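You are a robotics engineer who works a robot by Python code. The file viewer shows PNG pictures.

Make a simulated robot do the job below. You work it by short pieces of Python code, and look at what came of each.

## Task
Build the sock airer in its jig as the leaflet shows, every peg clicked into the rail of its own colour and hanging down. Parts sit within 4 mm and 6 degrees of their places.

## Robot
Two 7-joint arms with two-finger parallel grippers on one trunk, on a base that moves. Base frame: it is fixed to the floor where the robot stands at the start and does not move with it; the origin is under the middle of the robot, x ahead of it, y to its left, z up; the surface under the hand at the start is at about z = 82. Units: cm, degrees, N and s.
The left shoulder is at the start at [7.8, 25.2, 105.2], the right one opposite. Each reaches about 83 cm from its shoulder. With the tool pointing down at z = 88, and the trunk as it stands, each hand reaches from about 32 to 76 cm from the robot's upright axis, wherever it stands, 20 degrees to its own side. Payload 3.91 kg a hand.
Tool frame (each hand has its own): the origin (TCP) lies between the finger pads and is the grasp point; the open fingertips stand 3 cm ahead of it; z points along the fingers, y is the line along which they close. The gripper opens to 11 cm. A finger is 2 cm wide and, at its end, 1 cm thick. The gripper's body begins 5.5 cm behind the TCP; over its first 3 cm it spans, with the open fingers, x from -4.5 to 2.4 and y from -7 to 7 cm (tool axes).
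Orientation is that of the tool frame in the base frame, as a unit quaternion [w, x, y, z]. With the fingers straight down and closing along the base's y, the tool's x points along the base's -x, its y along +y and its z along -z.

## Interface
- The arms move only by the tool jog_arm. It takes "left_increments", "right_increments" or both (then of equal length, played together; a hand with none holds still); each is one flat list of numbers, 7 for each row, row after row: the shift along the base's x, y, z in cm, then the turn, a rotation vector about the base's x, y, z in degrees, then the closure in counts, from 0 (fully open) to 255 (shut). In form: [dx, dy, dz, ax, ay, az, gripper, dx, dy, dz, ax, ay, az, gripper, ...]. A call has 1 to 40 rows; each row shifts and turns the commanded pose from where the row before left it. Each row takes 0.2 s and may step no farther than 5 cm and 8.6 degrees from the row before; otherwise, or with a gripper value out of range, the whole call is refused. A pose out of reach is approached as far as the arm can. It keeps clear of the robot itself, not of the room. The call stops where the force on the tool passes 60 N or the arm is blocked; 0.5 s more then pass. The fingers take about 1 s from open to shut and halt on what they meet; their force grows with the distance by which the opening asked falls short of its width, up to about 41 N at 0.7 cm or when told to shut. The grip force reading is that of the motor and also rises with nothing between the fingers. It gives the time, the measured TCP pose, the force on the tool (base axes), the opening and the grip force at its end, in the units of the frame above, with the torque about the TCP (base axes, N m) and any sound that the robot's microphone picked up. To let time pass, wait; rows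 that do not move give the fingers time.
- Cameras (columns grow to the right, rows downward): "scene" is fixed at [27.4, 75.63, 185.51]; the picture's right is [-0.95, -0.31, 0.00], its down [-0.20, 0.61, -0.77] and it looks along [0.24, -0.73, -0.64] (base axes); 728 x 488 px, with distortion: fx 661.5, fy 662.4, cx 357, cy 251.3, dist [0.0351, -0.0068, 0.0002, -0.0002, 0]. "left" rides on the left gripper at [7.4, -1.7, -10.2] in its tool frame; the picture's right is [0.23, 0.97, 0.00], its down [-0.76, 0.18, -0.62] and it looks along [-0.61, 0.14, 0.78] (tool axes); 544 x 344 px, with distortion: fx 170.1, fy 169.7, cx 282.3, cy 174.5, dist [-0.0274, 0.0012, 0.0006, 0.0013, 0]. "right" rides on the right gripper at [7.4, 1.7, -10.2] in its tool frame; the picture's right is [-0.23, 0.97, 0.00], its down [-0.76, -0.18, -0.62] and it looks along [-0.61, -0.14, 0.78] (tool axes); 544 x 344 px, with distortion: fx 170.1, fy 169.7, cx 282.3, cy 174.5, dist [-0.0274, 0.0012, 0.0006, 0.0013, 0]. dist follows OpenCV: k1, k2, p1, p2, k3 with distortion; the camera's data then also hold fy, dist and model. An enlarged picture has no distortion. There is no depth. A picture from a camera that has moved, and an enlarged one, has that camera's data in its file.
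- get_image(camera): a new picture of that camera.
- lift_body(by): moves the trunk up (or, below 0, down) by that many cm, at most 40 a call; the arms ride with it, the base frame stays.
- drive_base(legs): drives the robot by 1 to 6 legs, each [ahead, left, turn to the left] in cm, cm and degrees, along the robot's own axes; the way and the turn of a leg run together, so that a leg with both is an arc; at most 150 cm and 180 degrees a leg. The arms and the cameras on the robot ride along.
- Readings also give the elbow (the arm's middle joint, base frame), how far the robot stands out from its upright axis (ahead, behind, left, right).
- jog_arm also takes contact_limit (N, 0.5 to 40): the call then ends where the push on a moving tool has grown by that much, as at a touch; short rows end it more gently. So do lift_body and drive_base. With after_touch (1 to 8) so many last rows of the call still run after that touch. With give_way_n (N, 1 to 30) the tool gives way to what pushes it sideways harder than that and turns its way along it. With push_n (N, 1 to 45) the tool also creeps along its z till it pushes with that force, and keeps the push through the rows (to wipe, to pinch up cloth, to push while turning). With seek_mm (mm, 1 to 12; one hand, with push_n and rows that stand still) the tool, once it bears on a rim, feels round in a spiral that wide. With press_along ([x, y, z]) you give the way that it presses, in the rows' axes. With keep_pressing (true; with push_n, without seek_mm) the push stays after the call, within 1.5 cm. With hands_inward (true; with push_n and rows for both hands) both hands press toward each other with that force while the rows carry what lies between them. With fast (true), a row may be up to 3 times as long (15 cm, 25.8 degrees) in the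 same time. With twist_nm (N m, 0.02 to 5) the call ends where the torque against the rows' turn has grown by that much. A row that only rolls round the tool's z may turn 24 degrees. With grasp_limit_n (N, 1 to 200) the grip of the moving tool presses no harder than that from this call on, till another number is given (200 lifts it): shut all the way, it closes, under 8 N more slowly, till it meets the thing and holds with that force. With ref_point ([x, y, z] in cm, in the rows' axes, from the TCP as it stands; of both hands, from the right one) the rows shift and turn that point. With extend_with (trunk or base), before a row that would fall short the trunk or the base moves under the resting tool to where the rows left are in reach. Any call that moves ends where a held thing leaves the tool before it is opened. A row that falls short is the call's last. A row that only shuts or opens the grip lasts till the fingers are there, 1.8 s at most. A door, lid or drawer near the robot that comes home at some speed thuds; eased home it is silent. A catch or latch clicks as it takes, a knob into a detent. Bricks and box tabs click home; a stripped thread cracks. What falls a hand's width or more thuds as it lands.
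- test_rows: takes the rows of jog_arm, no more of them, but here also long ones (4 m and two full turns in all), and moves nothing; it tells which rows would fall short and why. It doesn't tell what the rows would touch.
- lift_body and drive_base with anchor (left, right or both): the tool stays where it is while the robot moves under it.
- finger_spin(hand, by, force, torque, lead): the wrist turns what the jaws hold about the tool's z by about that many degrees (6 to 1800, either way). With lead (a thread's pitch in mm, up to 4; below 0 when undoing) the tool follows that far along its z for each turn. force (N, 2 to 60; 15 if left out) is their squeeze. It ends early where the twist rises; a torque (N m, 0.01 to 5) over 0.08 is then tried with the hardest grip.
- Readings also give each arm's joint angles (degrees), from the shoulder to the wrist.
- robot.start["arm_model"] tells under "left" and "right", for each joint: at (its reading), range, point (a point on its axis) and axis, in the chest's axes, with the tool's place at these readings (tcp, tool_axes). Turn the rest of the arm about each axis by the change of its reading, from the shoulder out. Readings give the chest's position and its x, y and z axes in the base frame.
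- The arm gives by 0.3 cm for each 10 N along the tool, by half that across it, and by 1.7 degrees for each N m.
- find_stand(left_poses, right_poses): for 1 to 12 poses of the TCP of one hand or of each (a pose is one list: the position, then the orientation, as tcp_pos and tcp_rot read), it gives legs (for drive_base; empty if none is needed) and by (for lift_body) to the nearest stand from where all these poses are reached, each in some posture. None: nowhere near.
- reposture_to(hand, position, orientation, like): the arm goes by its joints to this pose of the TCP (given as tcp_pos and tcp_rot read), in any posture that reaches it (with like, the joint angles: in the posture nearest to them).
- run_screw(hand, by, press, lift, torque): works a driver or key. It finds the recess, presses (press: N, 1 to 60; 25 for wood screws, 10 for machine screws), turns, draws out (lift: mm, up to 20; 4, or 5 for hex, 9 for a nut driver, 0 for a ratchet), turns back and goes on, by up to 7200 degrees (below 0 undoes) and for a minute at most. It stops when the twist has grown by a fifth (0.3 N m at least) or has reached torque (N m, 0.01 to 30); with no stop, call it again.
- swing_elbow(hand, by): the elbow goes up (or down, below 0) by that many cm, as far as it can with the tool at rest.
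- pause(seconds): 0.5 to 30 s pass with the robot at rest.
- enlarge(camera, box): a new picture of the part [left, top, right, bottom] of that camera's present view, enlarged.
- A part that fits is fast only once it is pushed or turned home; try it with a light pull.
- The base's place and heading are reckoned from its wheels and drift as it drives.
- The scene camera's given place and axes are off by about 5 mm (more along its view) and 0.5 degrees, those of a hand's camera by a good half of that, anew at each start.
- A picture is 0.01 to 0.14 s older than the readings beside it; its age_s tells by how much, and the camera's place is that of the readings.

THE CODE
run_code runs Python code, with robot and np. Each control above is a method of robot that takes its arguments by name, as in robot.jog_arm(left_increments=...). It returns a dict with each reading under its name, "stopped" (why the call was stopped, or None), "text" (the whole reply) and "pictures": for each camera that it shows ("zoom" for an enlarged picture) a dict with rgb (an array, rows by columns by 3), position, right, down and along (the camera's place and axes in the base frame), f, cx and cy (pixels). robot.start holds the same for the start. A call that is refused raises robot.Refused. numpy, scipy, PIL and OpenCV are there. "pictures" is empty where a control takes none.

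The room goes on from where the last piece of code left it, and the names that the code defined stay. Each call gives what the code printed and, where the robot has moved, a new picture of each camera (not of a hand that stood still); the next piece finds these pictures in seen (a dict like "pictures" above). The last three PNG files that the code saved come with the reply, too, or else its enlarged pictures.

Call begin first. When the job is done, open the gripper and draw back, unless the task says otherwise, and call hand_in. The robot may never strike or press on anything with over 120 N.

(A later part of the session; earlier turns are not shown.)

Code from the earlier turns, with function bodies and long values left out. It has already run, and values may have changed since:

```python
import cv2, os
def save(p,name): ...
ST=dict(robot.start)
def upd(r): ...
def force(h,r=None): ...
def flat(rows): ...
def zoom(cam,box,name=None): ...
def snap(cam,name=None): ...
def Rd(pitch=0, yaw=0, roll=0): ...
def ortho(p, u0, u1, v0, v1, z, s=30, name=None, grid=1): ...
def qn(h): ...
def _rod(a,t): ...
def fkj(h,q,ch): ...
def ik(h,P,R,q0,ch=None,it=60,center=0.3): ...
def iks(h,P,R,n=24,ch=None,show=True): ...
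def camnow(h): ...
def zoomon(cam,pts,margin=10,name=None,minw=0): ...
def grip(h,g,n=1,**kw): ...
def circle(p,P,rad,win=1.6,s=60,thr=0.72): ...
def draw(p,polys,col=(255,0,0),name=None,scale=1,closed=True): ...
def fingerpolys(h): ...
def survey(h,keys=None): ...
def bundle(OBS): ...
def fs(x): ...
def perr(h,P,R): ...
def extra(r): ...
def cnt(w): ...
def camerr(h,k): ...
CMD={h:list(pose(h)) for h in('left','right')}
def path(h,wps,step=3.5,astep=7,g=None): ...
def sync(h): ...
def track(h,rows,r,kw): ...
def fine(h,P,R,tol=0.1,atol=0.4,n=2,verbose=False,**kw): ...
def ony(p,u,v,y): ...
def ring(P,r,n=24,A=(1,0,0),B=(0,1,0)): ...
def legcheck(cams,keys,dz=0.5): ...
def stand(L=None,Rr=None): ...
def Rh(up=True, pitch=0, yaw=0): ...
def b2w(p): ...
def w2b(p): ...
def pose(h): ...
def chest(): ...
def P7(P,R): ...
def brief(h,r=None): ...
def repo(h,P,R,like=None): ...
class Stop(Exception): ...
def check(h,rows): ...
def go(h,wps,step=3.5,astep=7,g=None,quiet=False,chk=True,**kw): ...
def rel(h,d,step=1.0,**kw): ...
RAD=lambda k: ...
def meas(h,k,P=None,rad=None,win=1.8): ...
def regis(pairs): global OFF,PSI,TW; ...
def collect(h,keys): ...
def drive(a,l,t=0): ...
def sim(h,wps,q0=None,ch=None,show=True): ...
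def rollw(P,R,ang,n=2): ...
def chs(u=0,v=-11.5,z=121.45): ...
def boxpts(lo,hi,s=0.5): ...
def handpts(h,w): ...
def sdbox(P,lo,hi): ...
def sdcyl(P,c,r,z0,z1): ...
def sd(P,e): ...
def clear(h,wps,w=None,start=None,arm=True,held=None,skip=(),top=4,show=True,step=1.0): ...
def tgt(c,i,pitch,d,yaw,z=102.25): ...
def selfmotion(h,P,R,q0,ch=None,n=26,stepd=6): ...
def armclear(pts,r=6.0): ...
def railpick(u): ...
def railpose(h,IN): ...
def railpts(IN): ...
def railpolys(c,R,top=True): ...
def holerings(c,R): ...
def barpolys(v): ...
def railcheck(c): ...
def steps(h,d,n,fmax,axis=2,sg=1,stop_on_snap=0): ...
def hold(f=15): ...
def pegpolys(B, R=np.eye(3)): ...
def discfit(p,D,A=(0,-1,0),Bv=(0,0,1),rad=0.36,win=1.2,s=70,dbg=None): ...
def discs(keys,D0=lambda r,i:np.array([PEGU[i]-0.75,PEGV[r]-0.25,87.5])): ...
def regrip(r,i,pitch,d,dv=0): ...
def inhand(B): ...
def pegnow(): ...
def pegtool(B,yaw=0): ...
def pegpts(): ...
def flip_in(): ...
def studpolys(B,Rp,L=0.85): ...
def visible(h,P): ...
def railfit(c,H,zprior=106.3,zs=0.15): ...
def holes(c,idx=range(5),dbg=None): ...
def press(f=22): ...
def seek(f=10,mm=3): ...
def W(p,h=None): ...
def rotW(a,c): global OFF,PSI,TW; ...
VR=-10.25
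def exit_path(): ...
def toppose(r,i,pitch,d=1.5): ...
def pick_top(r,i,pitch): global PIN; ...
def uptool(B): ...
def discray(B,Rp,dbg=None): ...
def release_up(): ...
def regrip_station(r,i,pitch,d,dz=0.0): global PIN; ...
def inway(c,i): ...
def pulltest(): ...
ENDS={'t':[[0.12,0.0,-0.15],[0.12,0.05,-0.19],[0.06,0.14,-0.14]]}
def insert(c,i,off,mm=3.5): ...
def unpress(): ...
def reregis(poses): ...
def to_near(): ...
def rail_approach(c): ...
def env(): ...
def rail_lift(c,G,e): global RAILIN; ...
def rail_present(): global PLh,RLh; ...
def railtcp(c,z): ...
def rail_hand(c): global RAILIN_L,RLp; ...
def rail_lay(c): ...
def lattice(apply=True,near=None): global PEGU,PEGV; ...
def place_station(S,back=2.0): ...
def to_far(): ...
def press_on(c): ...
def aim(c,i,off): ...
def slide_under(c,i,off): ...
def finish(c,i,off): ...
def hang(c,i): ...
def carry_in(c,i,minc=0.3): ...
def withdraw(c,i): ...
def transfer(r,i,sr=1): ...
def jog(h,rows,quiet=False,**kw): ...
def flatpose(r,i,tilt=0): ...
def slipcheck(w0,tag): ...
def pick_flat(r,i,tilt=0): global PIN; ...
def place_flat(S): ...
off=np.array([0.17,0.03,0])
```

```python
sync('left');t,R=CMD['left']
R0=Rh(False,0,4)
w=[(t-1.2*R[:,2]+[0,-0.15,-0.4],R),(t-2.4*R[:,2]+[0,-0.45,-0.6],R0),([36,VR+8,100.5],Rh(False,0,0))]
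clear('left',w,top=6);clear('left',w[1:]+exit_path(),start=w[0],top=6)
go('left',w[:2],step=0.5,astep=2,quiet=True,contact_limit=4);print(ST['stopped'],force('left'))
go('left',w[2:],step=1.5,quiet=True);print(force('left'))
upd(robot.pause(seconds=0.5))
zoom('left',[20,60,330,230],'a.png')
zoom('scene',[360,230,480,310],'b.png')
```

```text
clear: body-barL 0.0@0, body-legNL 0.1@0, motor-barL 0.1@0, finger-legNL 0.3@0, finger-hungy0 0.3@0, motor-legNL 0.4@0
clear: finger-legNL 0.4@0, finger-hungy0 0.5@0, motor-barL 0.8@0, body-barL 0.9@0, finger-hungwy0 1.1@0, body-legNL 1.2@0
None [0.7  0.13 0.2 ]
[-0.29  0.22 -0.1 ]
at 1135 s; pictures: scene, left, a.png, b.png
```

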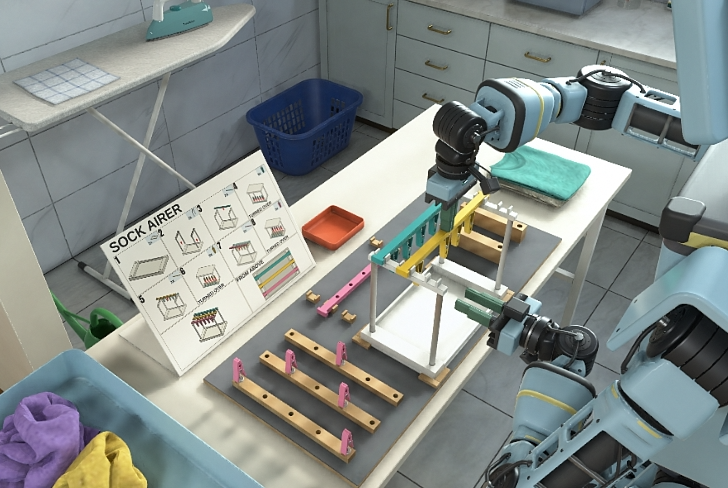

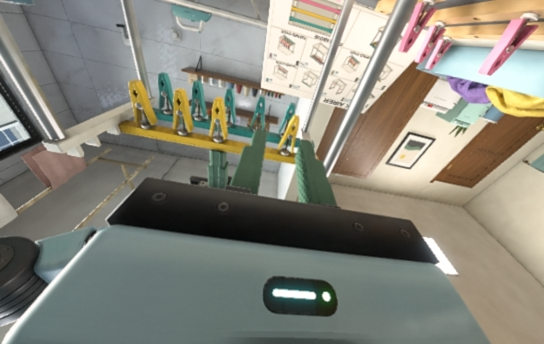

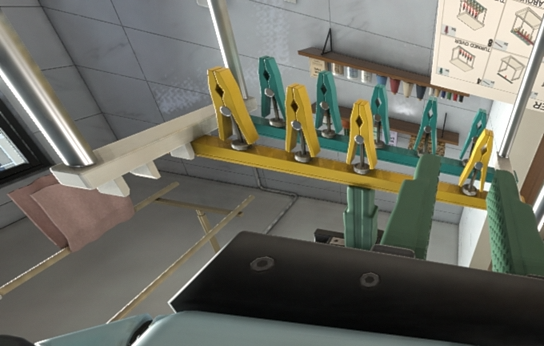

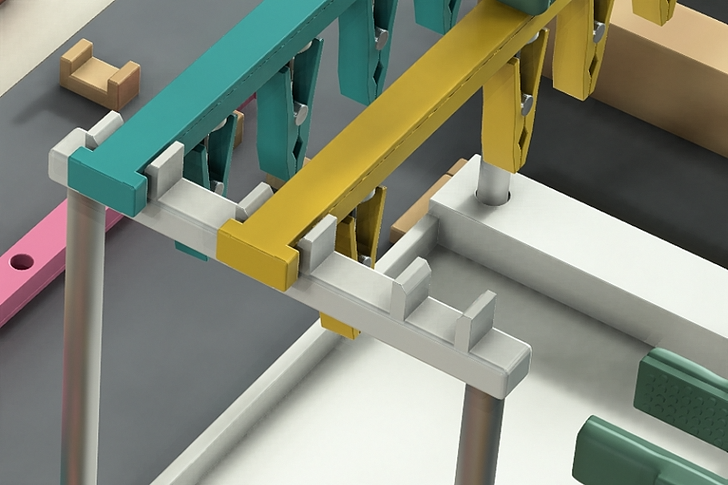

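```python
zoom('scene',[340,220,480,340],'a.png')
E=env()
for k,v in E.items():
    if not k.startswith(('peg','hung')): print(k,v)
```

```text
table ('b', [33.3, -110, 70], [100, 90, 82.05])
board ('b', [35.5, -52, 82], [76, 33, 83.05])
floor ('b', [38.6, -25.8, 83], [56.9, 4.8, 83.9])
rimN ('b', [38.6, -25.8, 83], [39.5, 4.8, 85.4])
rimF ('b', [56, -25.8, 83], [56.9, 4.8, 85.4])
holders ('b', [44.6, -47, 83], [61.8, -34, 87.15])
leaflet ('b', [80, -8, 82], [95, 37, 108])
tray ('b', [78.8, -28, 82], [92, -14, 85])
tub ('b', [33, 40, 82], [90, 80, 97])
endL ('b', [38.6, 0.9199999999999999, 83], [56.9, 5.12, 85.8])
barL ('b', [39.55, 2.38, 105.0], [55.95, 3.88, 107.6])
legNL ('c', [40.55, 3.13], 0.6, 85, 105)
legFL ('c', [54.95, 3.13], 0.6, 85, 105)
endR ('b', [38.6, -26.080000000000002, 83], [56.9, -21.88, 85.8])
barR ('b', [39.55, -24.62, 105.0], [55.95, -23.12, 107.6])
legNR ('c', [40.55, -23.87], 0.6, 85, 105)
legFR ('c', [54.95, -23.87], 0.6, 85, 105)
raily ('b', [46.95, -25.5, 106.3], [48.55, 4.9, 107.5])
railt ('b', [52.45, -25.5, 106.3], [54.05, 4.9, 107.5])
lyingp ('b', [66.43, -25.6, 83], [68.03, 4.6, 85.15])
strip0 ('b', [41, np.float64(11.838819692570704), 83], [69.6, np.float64(14.138819692570705), 84.75])
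strip1 ('b', [41, np.float64(19.368819692570707), 83], [69.6, np.float64(21.668819692570704), 84.75])
strip2 ('b', [41, np.float64(26.868819692570707), 83], [69.6, np.float64(29.168819692570704), 84.75])
at 1135 s; pictures: a.png
```

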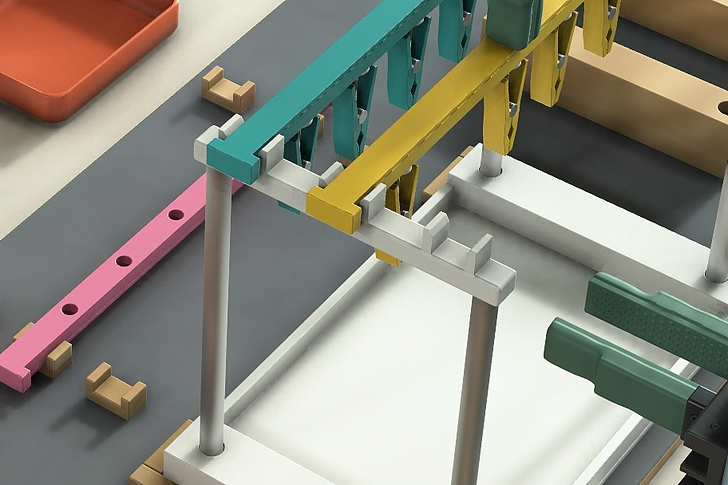

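```python
unpress()
w=[([46,-40,120],Rd(0,0))];assert clear('right',w)>2;go('right',w,quiet=True)
R=Rh(False,0,0)
w=[([34.5,-1,100],R),([34.5,3.25,100],R)]
clear('left',w+[([39.3,3.25,100],R)],4)
go('left',w,g=cnt(4),step=1.5,quiet=True)
go('left',[([39.3,3.25,100],R)],step=0.8,quiet=True,contact_limit=3);fine('left',np.array([39.3,3.25,100]),R,verbose=True)
p=zoomon('left',[[40.55,3.13,100]],0,minw=130)
draw(p,[np.array([[40.55,3.13+s,z] for z in (90,104)]) for s in (-0.6,0.6)],name='a.png')
```

```text
clear: >3
clear: finger-legNL 1.3@2, finger-barL 3.9@0, body-legNL 6.2@2, body-barL 6.3@2
  end [-0.01  0.05 -0.09] [-0.05 -0.17 -0.08]
at 1146 s; pictures: scene, right, left, a.png
```

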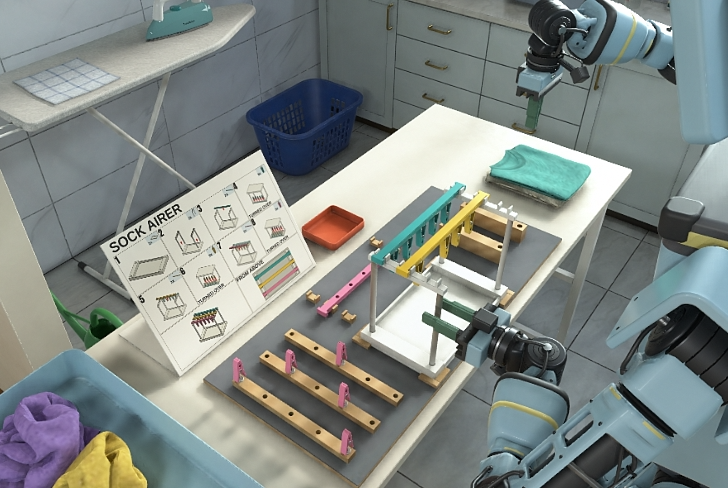

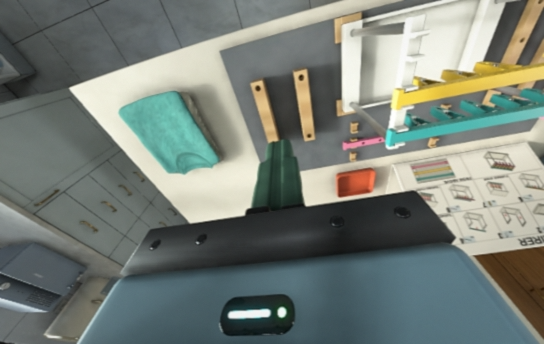

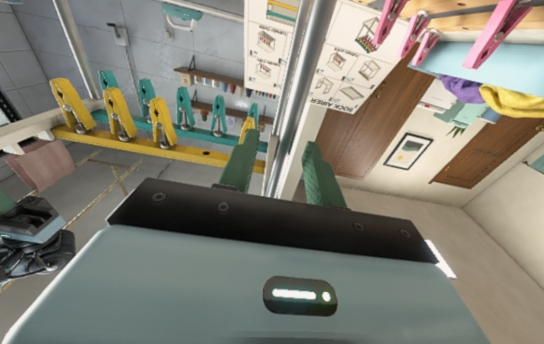

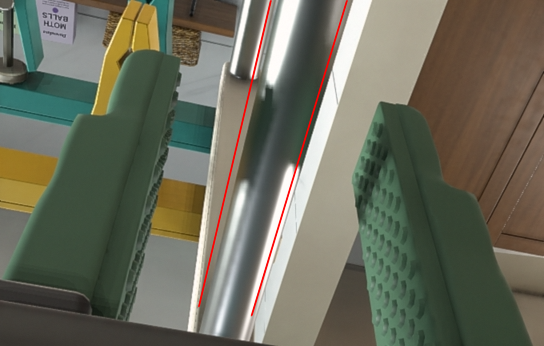

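```python
a0=zoom('scene',[350,310,470,390])
grip('left',255,n=3,grasp_limit_n=15);print(force('left'))
a1=zoom('scene',[350,310,470,390])
jog('left',[[0,0,0.1,0,0,0,255]]*3+[[0]*6+[255]]*3,contact_limit=5);print(force('left'))
a2=zoom('scene',[350,310,470,390])
def flow(a,b,pts):
    A=cv2.cvtColor(a['rgb'],cv2.COLOR_RGB2GRAY);Bm=cv2.cvtColor(b['rgb'],cv2.COLOR_RGB2GRAY)
    p0=np.array(pts,np.float32)[:,None];p1,st,er=cv2.calcOpticalFlowPyrLK(A,Bm,p0,None,winSize=(31,31),maxLevel=2);return (p1-p0)[:,0]
save(np.hstack([a1['rgb'],a2['rgb']]),'a.png')
```

```text
L t=1149 [39.22  3.28 99.91] z [ 1.  0. -0.] F [-0.1 -0.4 -1.2] T [0.   0.   0.02] open 1.14 gf 17.0 q [31, 40, -76, 126, -56, -78, 88] 
[-0.06 -0.44 -1.2 ]
   >> heard: snap | stopped in row 4 (left hand): the force on the tool changed by as much as was asked; the commanded pose now lies on the row's line, as far along as the tool got
L t=1150 [39.23  3.23 99.94] z [ 1.    0.   -0.01] F [-0.5 -0.2 -0.3] T [ 0.02 -0.   -0.01] open 1.14 gf 17.4 q [31, 40, -75, 126, -56, -78, 88] stopped in row 4 (left hand): the force on the tool changed by as much as was asked; the commanded pose now lies on the row's line, as far along as the tool got
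[-0.47 -0.16 -0.3 ]
at 1150 s; pictures: scene, left, a.png
```

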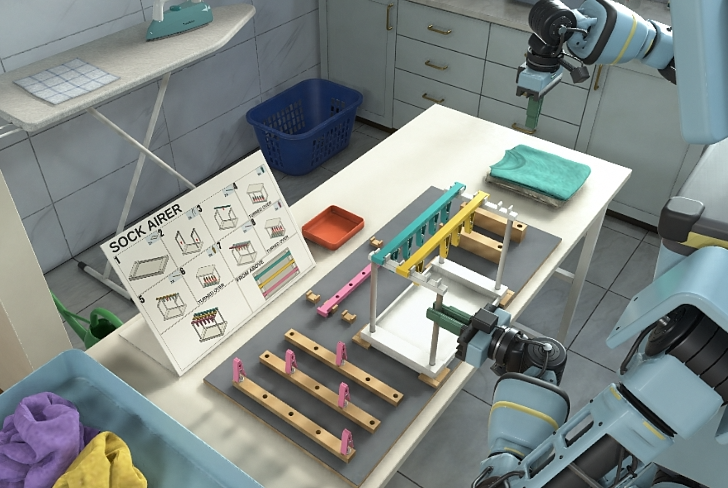

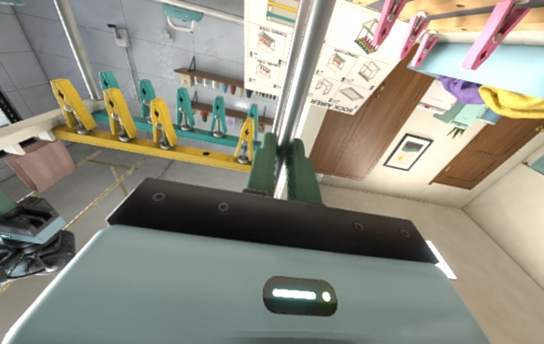

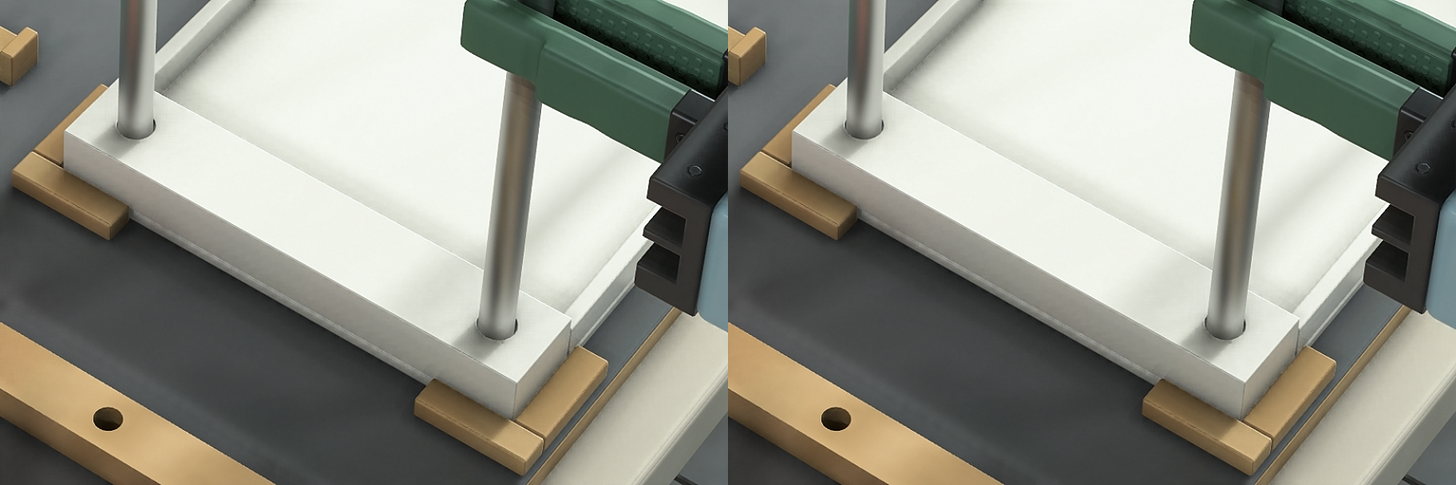

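```python
sync('left');z0=pose('left')[0][2]
pts=[(66,135),(520,385),(570,318),(137,135),(497,335),(415,400)]
for k in range(4):
    r=jog('left',[[0,0,0.05,0,0,0,255]]+[[0]*6+[255]]*3,quiet=True)
    a2=zoom('scene',[350,310,470,390])
    print(k,round(pose('left')[0][2]-z0,2),force('left').round(1),ST['left_torque'] if 'left_torque' in ST else '',flow(a1,a2,pts).round(1).tolist())
    if np.linalg.norm(force('left'))>4.5: break
print(r['text'])
```

```text
0 -0.01 [-0.9 -0.3 -0.7] [-0.02, -0.03, -0.02] [[-0.0, -0.0], [-0.0, -0.0], [-0.0, 0.0], [0.20000000298023224, -0.10000000149011612], [0.20000000298023224, -0.20000000298023224], [0.0, 0.0]]
1 0.0 [-1.2  0.  -2.2] [0.0, 0.03, -0.03] [[-0.0, -0.0], [-0.0, -0.10000000149011612], [-0.0, -0.10000000149011612], [0.20000000298023224, -0.20000000298023224], [0.20000000298023224, -0.30000001192092896], [0.0, -0.0]]
2 0.1 [ 1.3 -1.4 -3.4] [0.06, 0.08, 0.03] [[0.0, -0.800000011920929], [0.20000000298023224, -2.299999952316284], [0.10000000149011612, -2.0999999046325684], [0.10000000149011612, -1.2999999523162842], [0.30000001192092896, -2.5], [0.0, -0.0]]
3 0.1 [ 0.1 -1.9 -3. ] [0.04, 0.1, -0.03] [[0.0, -0.800000011920929], [0.20000000298023224, -2.299999952316284], [0.10000000149011612, -2.0999999046325684], [0.10000000149011612, -1.2999999523162842], [0.30000001192092896, -2.4000000953674316], [-0.0, 0.0]]
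time: 1153.7
left_tcp_pos: [37.98, -9.64, 100.04]
left_tcp_rot: [0.695, 0.116, 0.701, -0.114]
left_wrist_force: [-0.5, -1.8, -3.0]
left_mean force: [0.1, -2.57, -3.24]
left_torque: [0.04, 0.1, -0.03]
left_opening: 1.14
left_grip_force: 17.5
left_joint angles: [31.2, 40.3, -75.3, 126.8, -55.6, -78.1, 87.3]
left_elbow: [21.96, 27.32, 101.42]
right_tcp_pos: [30.68, -52.78, 119.8]
right_tcp_rot: [0.0, 0.162, 0.987, 0.001]
right_wrist_force: [-0.4, -0.6, 0.2]
right_mean force: [0.21, 0.12, -0.1]
right_torque: [0.02, -0.01, -0.01]
right_opening: 0.0
right_grip_force: 31.8
right_joint angles: [106.7, 49.3, -81.7, 95.7, -81.8, 104.8, -132.0]
right_elbow: [3.31, -64.43, 130.58]
left joints allow a turn about the tool's z of: [300.0, -110.0]
trunk travel left (down, up): [-51.4, 0.1]
robot x, y, heading: [-3.82, -11.24, -18.5]
stands out: [51.1, 28.0, 51.5, 55.7]
chest position: [-5.41, -10.6, 126.23]
chest axes: [[0.9409, -0.316, -0.1217], [0.3184, 0.948, 0.0002], [0.1153, -0.0389, 0.9926]]
at 1154 s; pictures: scene, 1794_zoom.png, 1796_zoom.png, 1798_zoom.png
```

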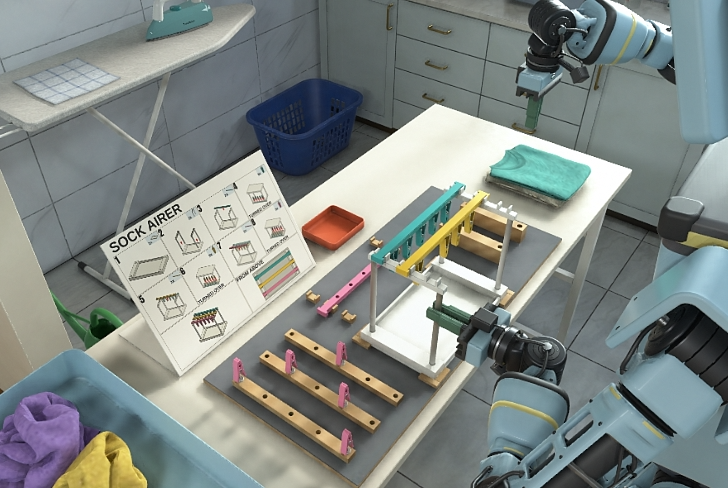

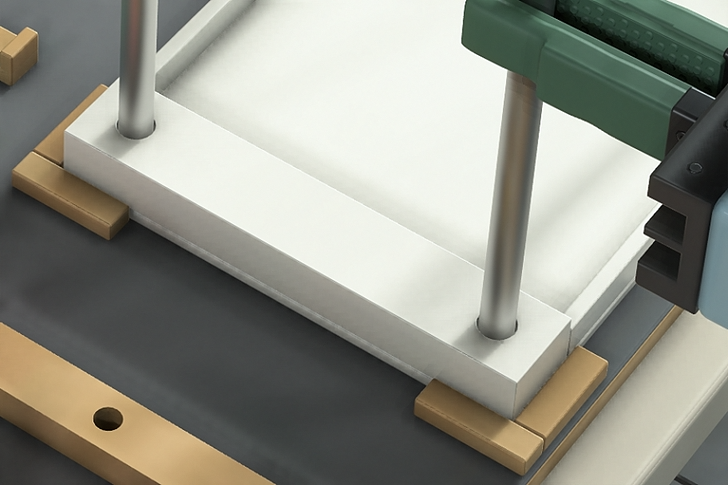

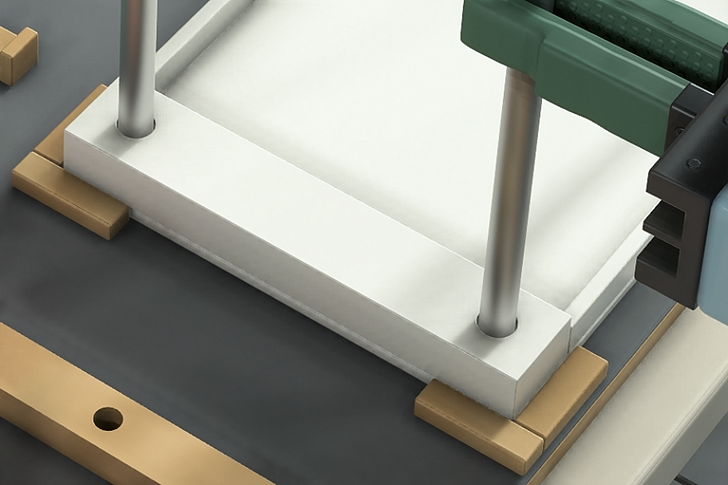

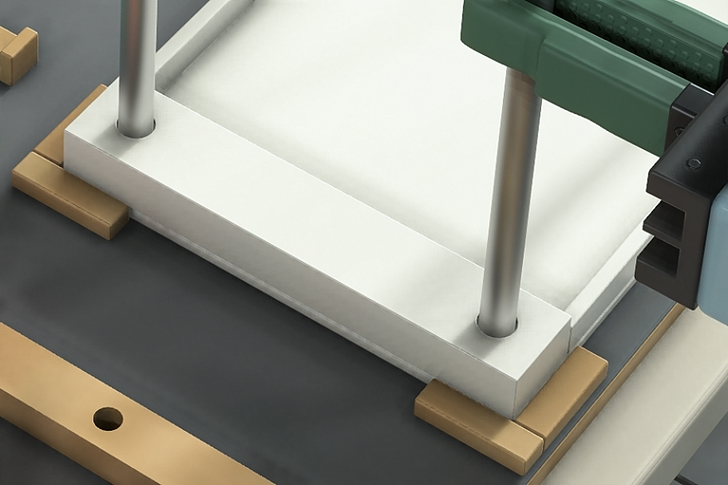

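```python
for k in range(7):
    r=jog('left',[[0,0,-0.06,0,0,0,255]]+[[0]*6+[255]]*2,quiet=True)
    print(k,round(pose('left')[0][2]-z0,2),force('left').round(1))
    if force('left')[2]>6: break
jog('left',[[0,0,0.08,0,0,0,255]]+[[0]*6+[255]]*2,quiet=True);print(force('left'))
grip('left',cnt(4),n=2,quiet=True,grasp_limit_n=200);sync('left')
R=Rh(False,0,0)
go('left',[([34.5,3.25,100],R)],step=1,quiet=True)
a2=zoom('scene',[350,310,470,390]);print(flow(a0,a2,pts).round(1).tolist())
w=exit_path()[1:]
w=[([34,8,100.5],Rh(False,0,-30))]+w
if clear('left',w)>0.5: go('left',w,step=3,astep=8,quiet=True)
```

```text
0 0.13 [-0.9  0.1 -0.8]
1 0.08 [0.6 1.6 0.6]
2 0.08 [ 1.4  1.7 -0.7]
3 0.08 [-0.1  1.5  3. ]
4 0.08 [0.1 0.9 5.2]
5 0.08 [-0.9  1.2  4.4]
6 0.08 [0.1 1.  4.1]
[-0.16  0.16  3.1 ]
[[0.30000001192092896, -0.10000000149011612], [0.20000000298023224, -0.20000000298023224], [0.20000000298023224, -0.10000000149011612], [0.5, -0.10000000149011612], [0.6000000238418579, -0.10000000149011612], [0.10000000149011612, -0.10000000149011612]]
clear: finger-legNL 3.0@0, finger-barL 4.5@0
at 1169 s; pictures: scene, left, 1811_zoom.png
```

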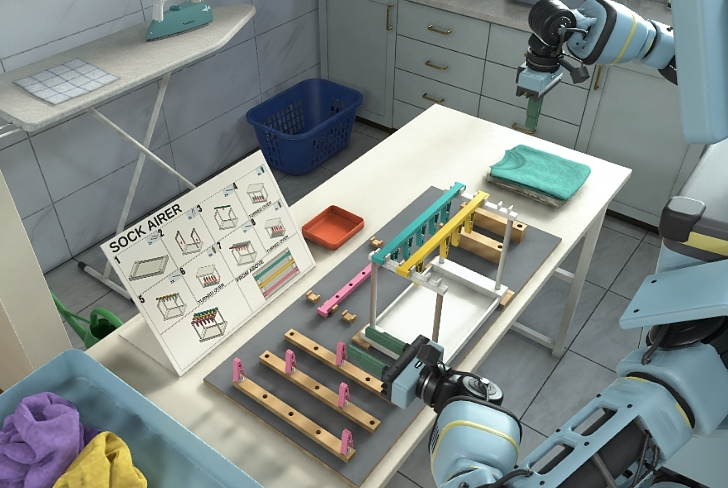

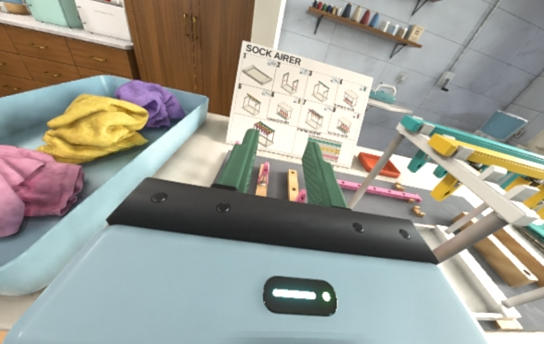

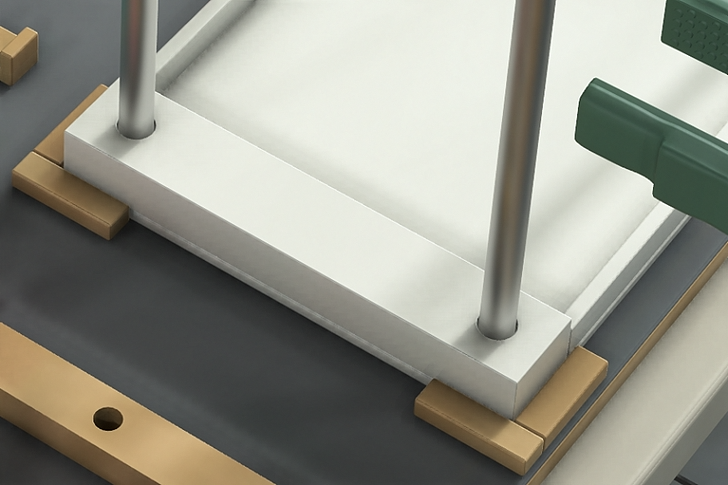

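```python
w=[([38,30,110],Rh(True,-30,30)),([22,45,108],Rh(True,-40,75))]
sim('left',w);print(clear('left',w));print(check('left',path('left',w,3,7)))
```

```text
[ 38  30 110] z [ 0.75  0.43 -0.5 ] q [65, 85, -73, 144, 16, -86, -85] minmargin 0 err 0.0 elbow [  6.  46. 124.] wrist [ 24.  22. 119.]
[ 22  45 108] z [ 0.2   0.74 -0.64] q [57, 110, -73, 144, 36, -91, -59] minmargin 0 err 2.4 elbow [ -6.  46. 132.] wrist [ 18.  31. 120.]
clear: >3
3
left hand would fall short: row 8, 9, 10, 11, 12, 13, 15 (row 8: joint 4 at its end (1 is at the shoulder); short by 2.9 cm and 6.0 degrees; another posture of the arm reaches the last pose; with extend_with the robot looks for a place from which the rows are in reach)
at 1169 s; pictures: scene
```

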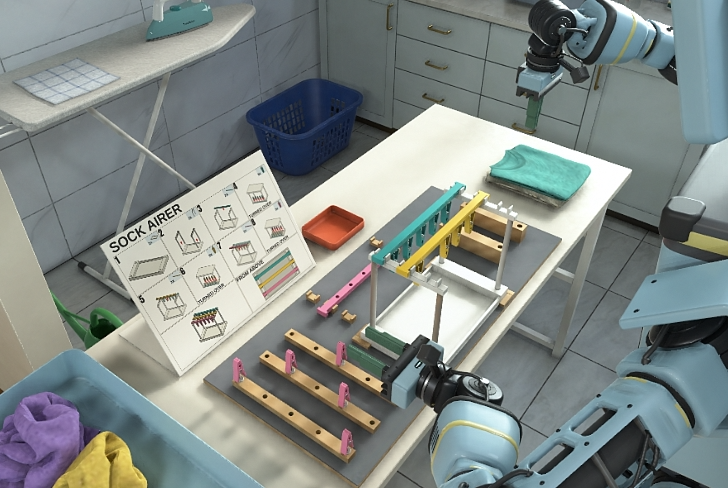

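```python
w=[([46,32,112],Rh(True,-15,20)),([36,56,112],Rh(True,-25,55)),([18,64,108],Rh(True,-35,85))]
sim('left',w);print(clear('left',w));print(check('left',path('left',w,3,7)))
go('left',w[:1],step=3,astep=7,quiet=True)
go('left',[([46,36,114],Rh(True,-5,45))],step=3,astep=7,quiet=True)
```

```text
[ 46  32 112] z [ 0.91  0.33 -0.26] q [66, 83, -76, 131, -2, -67, -85] minmargin 12 err 0.0 elbow [  7.  46. 123.] wrist [ 29.  26. 117.]
[ 36  56 112] z [ 0.52  0.74 -0.42] q [62, 103, -72, 117, 19, -65, -81] minmargin 13 err 0.0 elbow [ -3.  47. 129.] wrist [ 26.  42. 120.]
[ 18  64 108] z [ 0.07  0.82 -0.57] q [56, 118, -80, 116, 34, -66, -66] minmargin 25 err 0.0 elbow [ -9.  44. 135.] wrist [ 17.  48. 119.]
clear: >3
3
None
at 1172 s; pictures: scene, left
```

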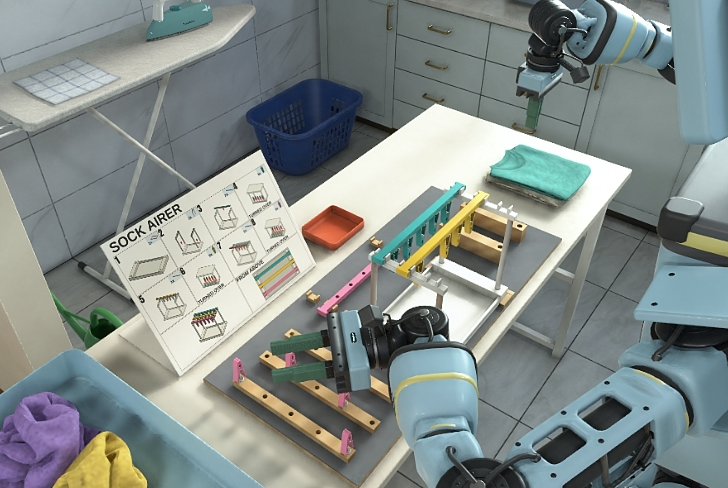

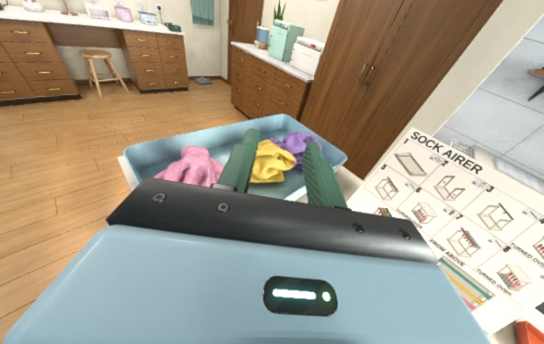

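```python
PICS=[]
go('left',[([36,56,114],Rh(True,-25,55)),([18,64,108],Rh(True,-35,85))],step=3,astep=7,quiet=True);upd(robot.pause(seconds=0.5));PICS.append(snap('left','a.png'))
w=[([5,64,106],Rh(True,-45,130))];sim('left',w)
print(check('left',path('left',w,3,7)))
```

```text
[  5  64 106] z [-0.45  0.54 -0.71] q [64, 121, -87, 107, 59, -85, -53] minmargin 26 err 0.0 elbow [-12.  44. 134.] wrist [ 14.  54. 119.]
None
at 1176 s; pictures: scene, left, a.png
```

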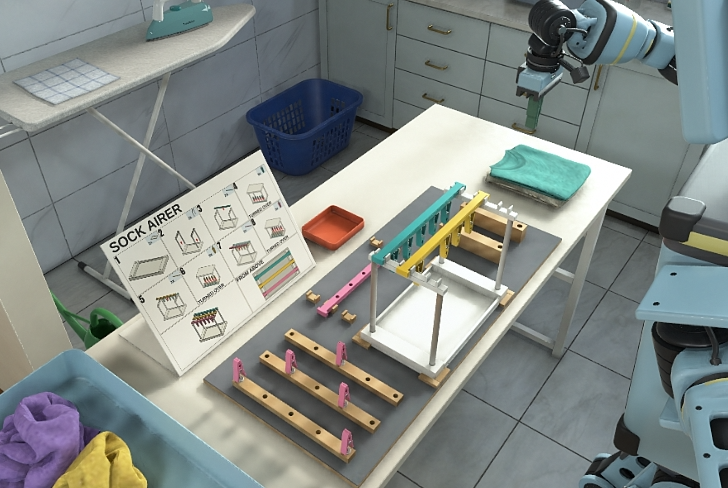

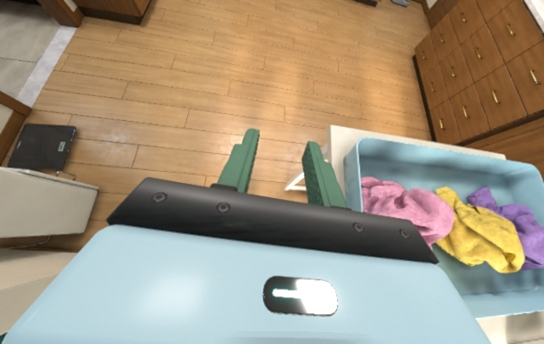

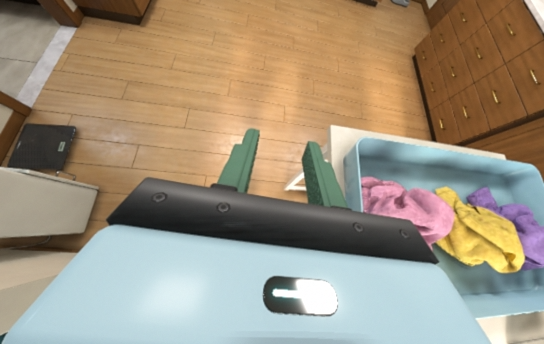

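```python
w=[([14,62,106],Rh(True,-50,130))];go('left',w,step=3,astep=7,quiet=True);upd(robot.pause(seconds=0.5));PICS.append(snap('left','a.png'))
w=[([16,50,104],Rh(True,-75,150))];sim('left',w);go('left',w,step=3,astep=7,quiet=True);upd(robot.pause(seconds=0.5));PICS.append(snap('left'))
save(np.hstack([ortho(p,-90,60,-60,110,0,3.5,grid=10) for p in PICS]),'b.png')
```

```text
[ 16  50 104] z [-0.22  0.13 -0.97] q [72, 114, -81, 115, 86, -86, -27] minmargin 19 err 0.0 elbow [ -9.  45. 131.] wrist [ 20.  48. 122.]
at 1180 s; pictures: scene, left, a.png, b.png
```

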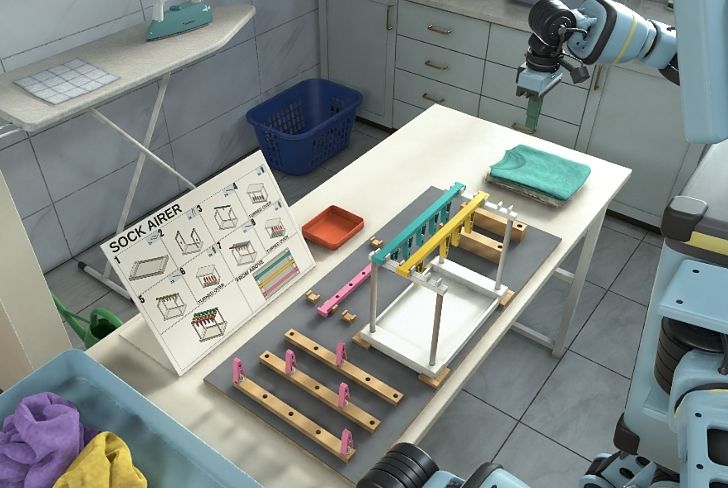

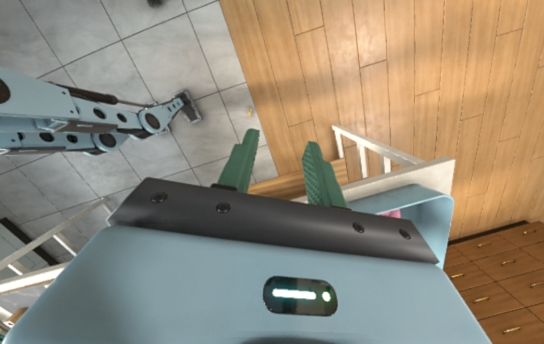

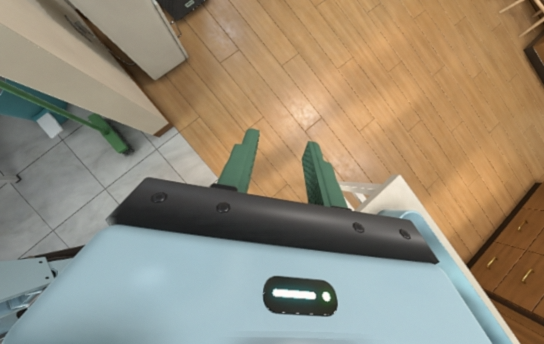

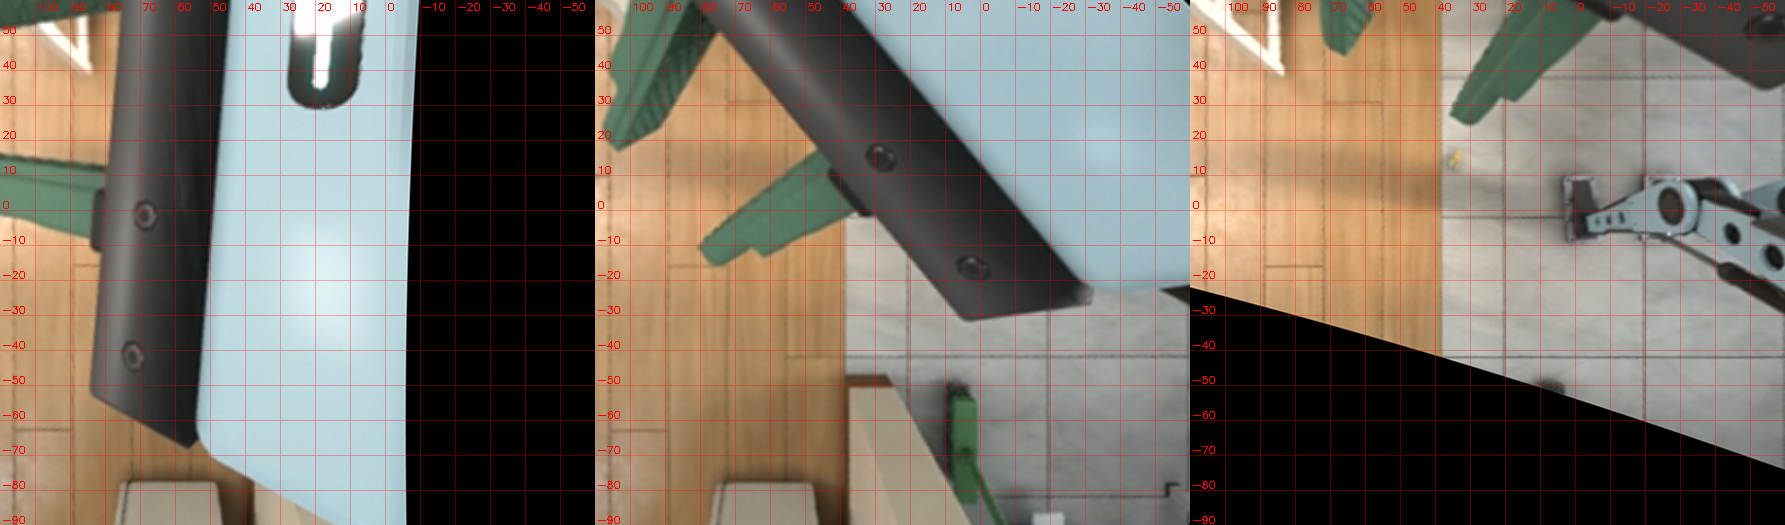

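```python
QR0=qn('right');PR0=pose('right');print(QR0,PR0[0])
w=[([22,54,112],Rh(True,-45,90)),([40,42,116],Rh(True,-25,40)),([50,14,120],Rh(True,-25,0))]
sim('left',w);print(clear('left',w));go('left',w,step=3.5,astep=8,quiet=True)
r=upd(robot.swing_elbow(hand='left',by=-40));extra(r);sync('left');brief('left');print(b2w(ST['left_elbow']),ST['stands out'])
iks('right',[50,-34,120],Rh(True,-20,0));iks('right',[46,-40,120],Rd(0,0));iks('right',[50,-34,120],Rd(60,0));
```

```text
[ 106.2   49.1  -82.    95.3  -81.9  104.5 -132.2] [ 46.2  -40.01 119.82]
[ 22  54 112] z [ 0.    0.71 -0.71] q [58, 113, -64, 126, 53, -89, -68] minmargin 18 err 0.0 elbow [ -7.  45. 134.] wrist [ 22.  41. 125.]
[ 40  42 116] z [ 0.69  0.58 -0.42] q [50, 96, -50, 132, 22, -75, -88] minmargin 11 err 0.0 elbow [  1.  47. 128.] wrist [ 27.  31. 124.]
[ 50  14 120] z [ 0.91  0.   -0.42] q [70, 56, -55, 130, 27, -79, -116] minmargin 8 err 0.0 elbow [ 19.  40. 119.] wrist [ 33.  14. 128.]
clear: >3
3
   >> left hand out of reach, approached as far as the arm can: row 1
L t=1188 [ 49.94  13.81 119.97] z [ 0.91 -0.   -0.43] F [ 0.4 -0.2  0.4] T [-0.01 -0.   -0.04] open 4.01 gf 0.0 q [40, 14, -8, 130, 8, -97, -166] 
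[ 20.71  21.3  100.67] [52.9, 28.0, 38.8, 55.6]
right [ 50 -34 120] z [ 0.94  0.   -0.34] x [0.34 0.   0.94]
    margin 12 [78, 55, -68, 132, 20, -80, -107] elbow [ 21. -62. 120.]
    margin 12 [-42, 135, 43, 132, 23, -65, -66] elbow [ 21. -59. 141.]
    margin 7 [-45, 133, 47, 132, -157, 66, 110] elbow [ 21. -60. 139.]
    margin 4 [83, 56, -73, 132, -160, 79, 76] elbow [ 21. -63. 122.]
right [ 46 -40 120] z [ 0.  0. -1.] x [-1.  0.  0.]
    margin 18 [119, 49, -98, 96, -75, 97, -134] elbow [ 23. -60. 135.]
    margin 18 [118, 49, -98, 96, 105, -97, 47] elbow [ 23. -60. 134.]
    margin 10 [-41, 137, 52, 96, 119, -82, 40] elbow [ 21. -58. 142.]
right [ 50 -34 120] z [ 0.87  0.   -0.5 ] x [-0.5   0.   -0.87]
    margin 16 [67, 47, -48, 128, 29, -91, 58] elbow [ 23. -59. 116.]
    margin 16 [96, 55, -82, 128, 36, -79, 76] elbow [ 22. -62. 126.]
    margin 16 [103, 56, -90, 128, -143, 76, -100] elbow [ 22. -62. 128.]
    margin 13 [-41, 134, 47, 128, 40, -60, 102] elbow [ 20. -59. 141.]
at 1188 s; pictures: scene, left
```

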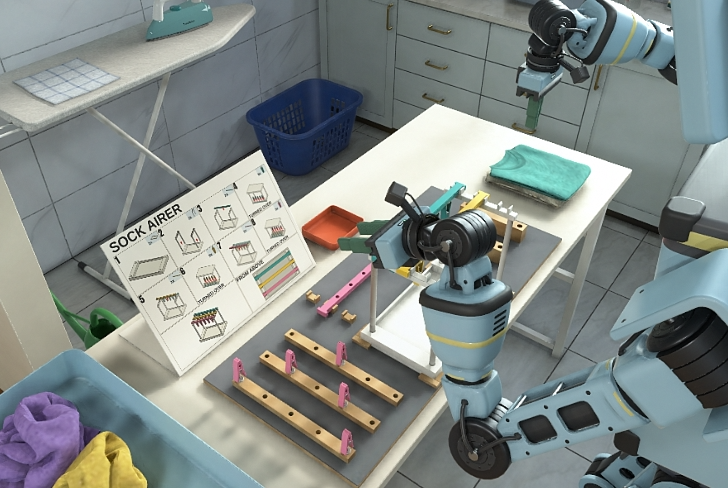

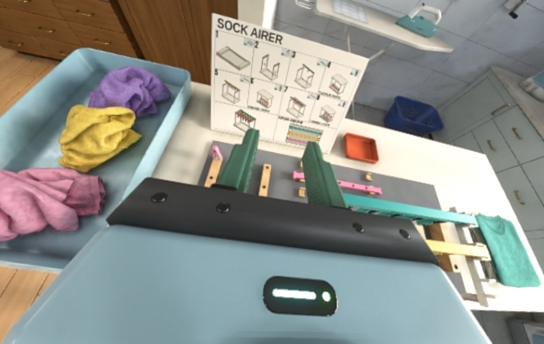

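```python
w=[([50,-44,132],Rd(60,0))];sim('right',w);go('right',w,step=3.5,astep=8,quiet=True);brief('right')
w=[([48,-42,140],Rd(120,0))];sim('right',w);print(check('right',path('right',w,3,7)))
for P,R in(([48,-42,140],Rd(120,0)),([48,-40,128],Rd(100,0))):
    for q0 in([50,10,0,120,0,-40,0],[50,10,0,120,-100,40,-90]):
        q,e,mg,pts=ik('right',P,R,q0,center=0.0);print(q.round(),round(e,2),mg,pts[3].round())
```

```text
[ 50 -44 132] z [ 0.87  0.   -0.5 ] q [116, 68, -83, 120, -120, 72, -124] minmargin 16 err 0.0 elbow [ 15. -66. 131.] wrist [ 34. -44. 141.]
R t=1190 [ 49.92 -43.9  131.97] z [ 0.87  0.   -0.5 ] F [ 0.3  0.2 -0.1] T [ 0.    0.02 -0.02] open 0.0 gf 32.0 q [108, 67, -73, 120, -121, 75, -125] 
[ 48 -42 140] z [0.87 0.   0.5 ] q [61, 64, -38, 138, -164, 61, -102] minmargin 0 err 15.9 elbow [ 15. -66. 118.] wrist [ 29. -41. 131.]
right hand would fall short: row 6, 7, 8, 9 (row 6: joint 5 at its end (1 is at the shoulder); short by 0.8 cm and 6.0 degrees; another posture of the arm reaches the last pose; with extend_with the robot looks for a place from which the rows are in reach)
[ 43.  11.   5. 132.   8. -47.   5.] 0.0 12.305792243058448 [ 22. -43. 101.]
[  43.   11.    5.  132. -164.   48. -172.] 4.09 0.0 [ 22. -43. 101.]
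[ 30.   8.   3. 137.   6. -60.   4.] 0.0 6.61841973893317 [ 16. -42.  97.]
[  30.    9.    3.  138. -164.   61. -172.] 5.19 0.0 [ 16. -42.  97.]
at 1190 s; pictures: scene, right
```

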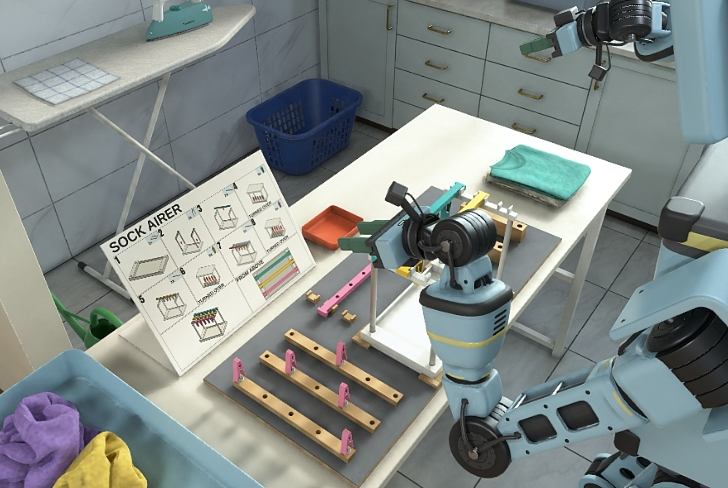

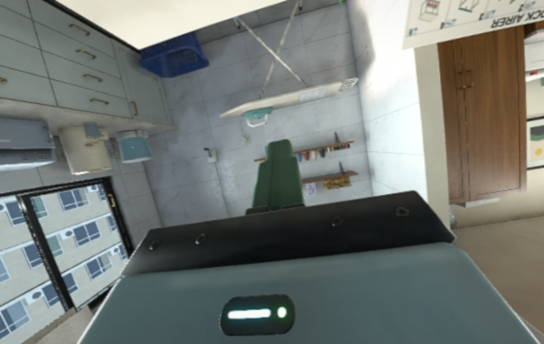

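```python
P,R=np.array([50,-42,130.]),Rd(100,0)
q1,e,mg,pts=ik('right',P,R,[33,8,3,132,6,-58,4],center=0.0);q0=qn('right');print(q1.round())
for s in np.linspace(0,1,7):
    p,Rr,pts,J=fkj('right',q0+s*(q1-q0),chest());print(p.round(),pts[3].round(),pts[5].round())
repo('right',P,R,like=q1);print(b2w(ST['right_elbow']),ST['stands out'])
```

```text
[ 35.  11.   5. 133.   9. -61.   4.]
[ 50. -44. 132.] [ 16. -66. 130.] [ 33. -44. 141.]
[ 45. -26. 133.] [ 21. -64. 127.] [ 34. -39. 141.]
[ 37. -17. 140.] [ 24. -60. 123.] [ 33. -36. 139.]
[ 34. -20. 149.] [ 26. -56. 117.] [ 33. -35. 138.]
[ 38. -29. 152.] [ 26. -52. 110.] [ 32. -36. 136.]
[ 46. -38. 145.] [ 23. -48. 104.] [ 32. -39. 132.]
[ 50. -42. 130.] [ 19. -43.  99.] [ 31. -42. 127.]
Traceback (most recent call last):
  File "code148", line 5, in <module>
    repo('right',P,R,like=q1);print(b2w(ST['right_elbow']),ST['stands out'])
    ~~~~^^^^^^^^^^^^^^^^^^^^^
  File "code43", line 14, in repo
    r=upd(robot.reposture_to(**kw));extra(r);brief(h,r);sync(h);return r
          ~~~~~~~~~~~~~~~~~~^^^^^^
Refused: it found no way there; nothing moved
at 1190 s; pictures: scene
```

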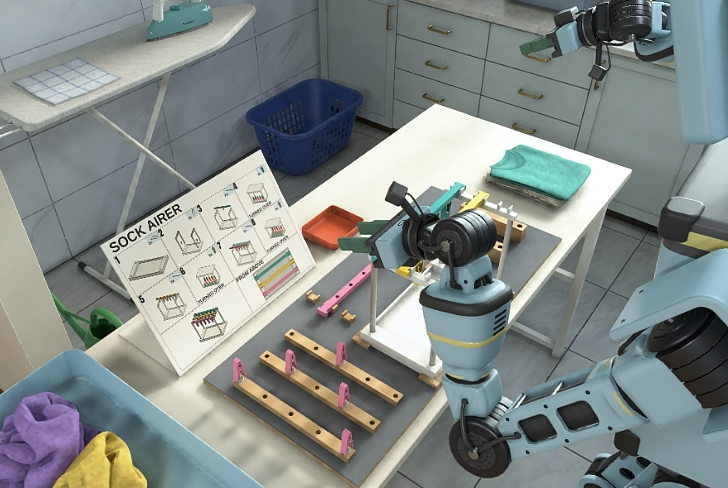

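```python
w=[([50,-28,130],Rd(80,50))];sim('right',w);go('right',w,step=3.5,astep=8,quiet=True);brief('right')
r=upd(robot.swing_elbow(hand='right',by=-30));extra(r);sync('right');brief('right');print(b2w(ST['right_elbow']),ST['stands out'])
```

```text
[ 50 -28 130] z [ 0.63  0.75 -0.17] q [101, 63, -81, 117, -96, 21, -167] minmargin 5 err 0.0 elbow [ 18. -65. 128.] wrist [ 38. -42. 133.]
R t=1192 [ 50.1  -28.01 129.88] z [ 0.63  0.76 -0.17] F [-0.4  0.6  0.4] T [ 0.04 -0.04  0.03] open 0.0 gf 31.6 q [98, 63, -78, 117, -96, 22, -168] 
   >> right hand out of reach, approached as far as the arm can: row 1
R t=1193 [ 50.09 -28.01 129.91] z [ 0.63  0.76 -0.17] F [ 0.3 -0.4  0.3] T [-0.01  0.04 -0.02] open 0.0 gf 31.8 q [73, 56, -46, 117, -100, 37, -172] 
[ 20.15 -63.07 119.23] [52.9, 28.0, 38.8, 59.6]
at 1193 s; pictures: scene, right
```

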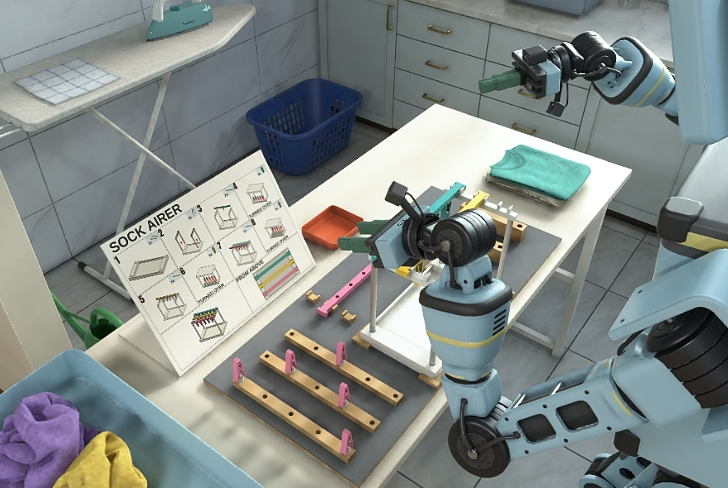

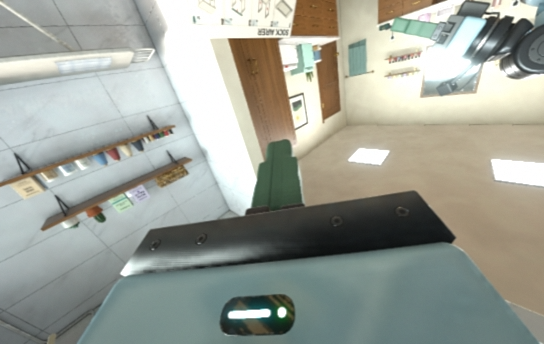

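```python
t,R=CMD['right']
for a in(180,-180):
    w=rollw(t,R,a);print(a,check('right',path('right',w,3,8)))
for a in(180,-180):
    w=rollw(t,R,a)
    if not check('right',path('right',w,3,8)):
        go('right',w,step=3,astep=8,quiet=True);break
w=[([50,-18,126],Rh(True,-5,55))];sim('right',w);go('right',w,quiet=True)
r=upd(robot.swing_elbow(hand='right',by=-25));extra(r);sync('right');brief('right');print(b2w(ST['right_elbow']),ST['stands out'])
```

```text
180 None
-180 right hand would fall short: row 12, 13, 14, 15, 16, 17, 18, 19, 20, 21, 22, 23, 24 (row 12: joint 5, 7 at its end (1 is at the shoulder); short by 0.1 cm and 5.0 degrees; another posture of the arm reaches the last pose; with extend_with the robot looks for a place from which the rows are in reach)
[ 50 -18 126] z [ 0.57  0.82 -0.09] q [58, 34, -36, 117, -119, 43, 6] minmargin 26 err 0.0 elbow [ 24. -54. 110.] wrist [ 39. -34. 128.]
   >> right hand out of reach, approached as far as the arm can: row 1
R t=1201 [ 50.06 -18.07 126.14] z [ 0.57  0.82 -0.09] F [-0.1  0.6  0.2] T [0. 0. 0.] open 0.0 gf 31.3 q [46, 6, -10, 116, -125, 71, -14] 
[ 23.48 -39.77 101.88] [52.9, 28.0, 38.8, 33.9]
at 1201 s; pictures: scene, right
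```

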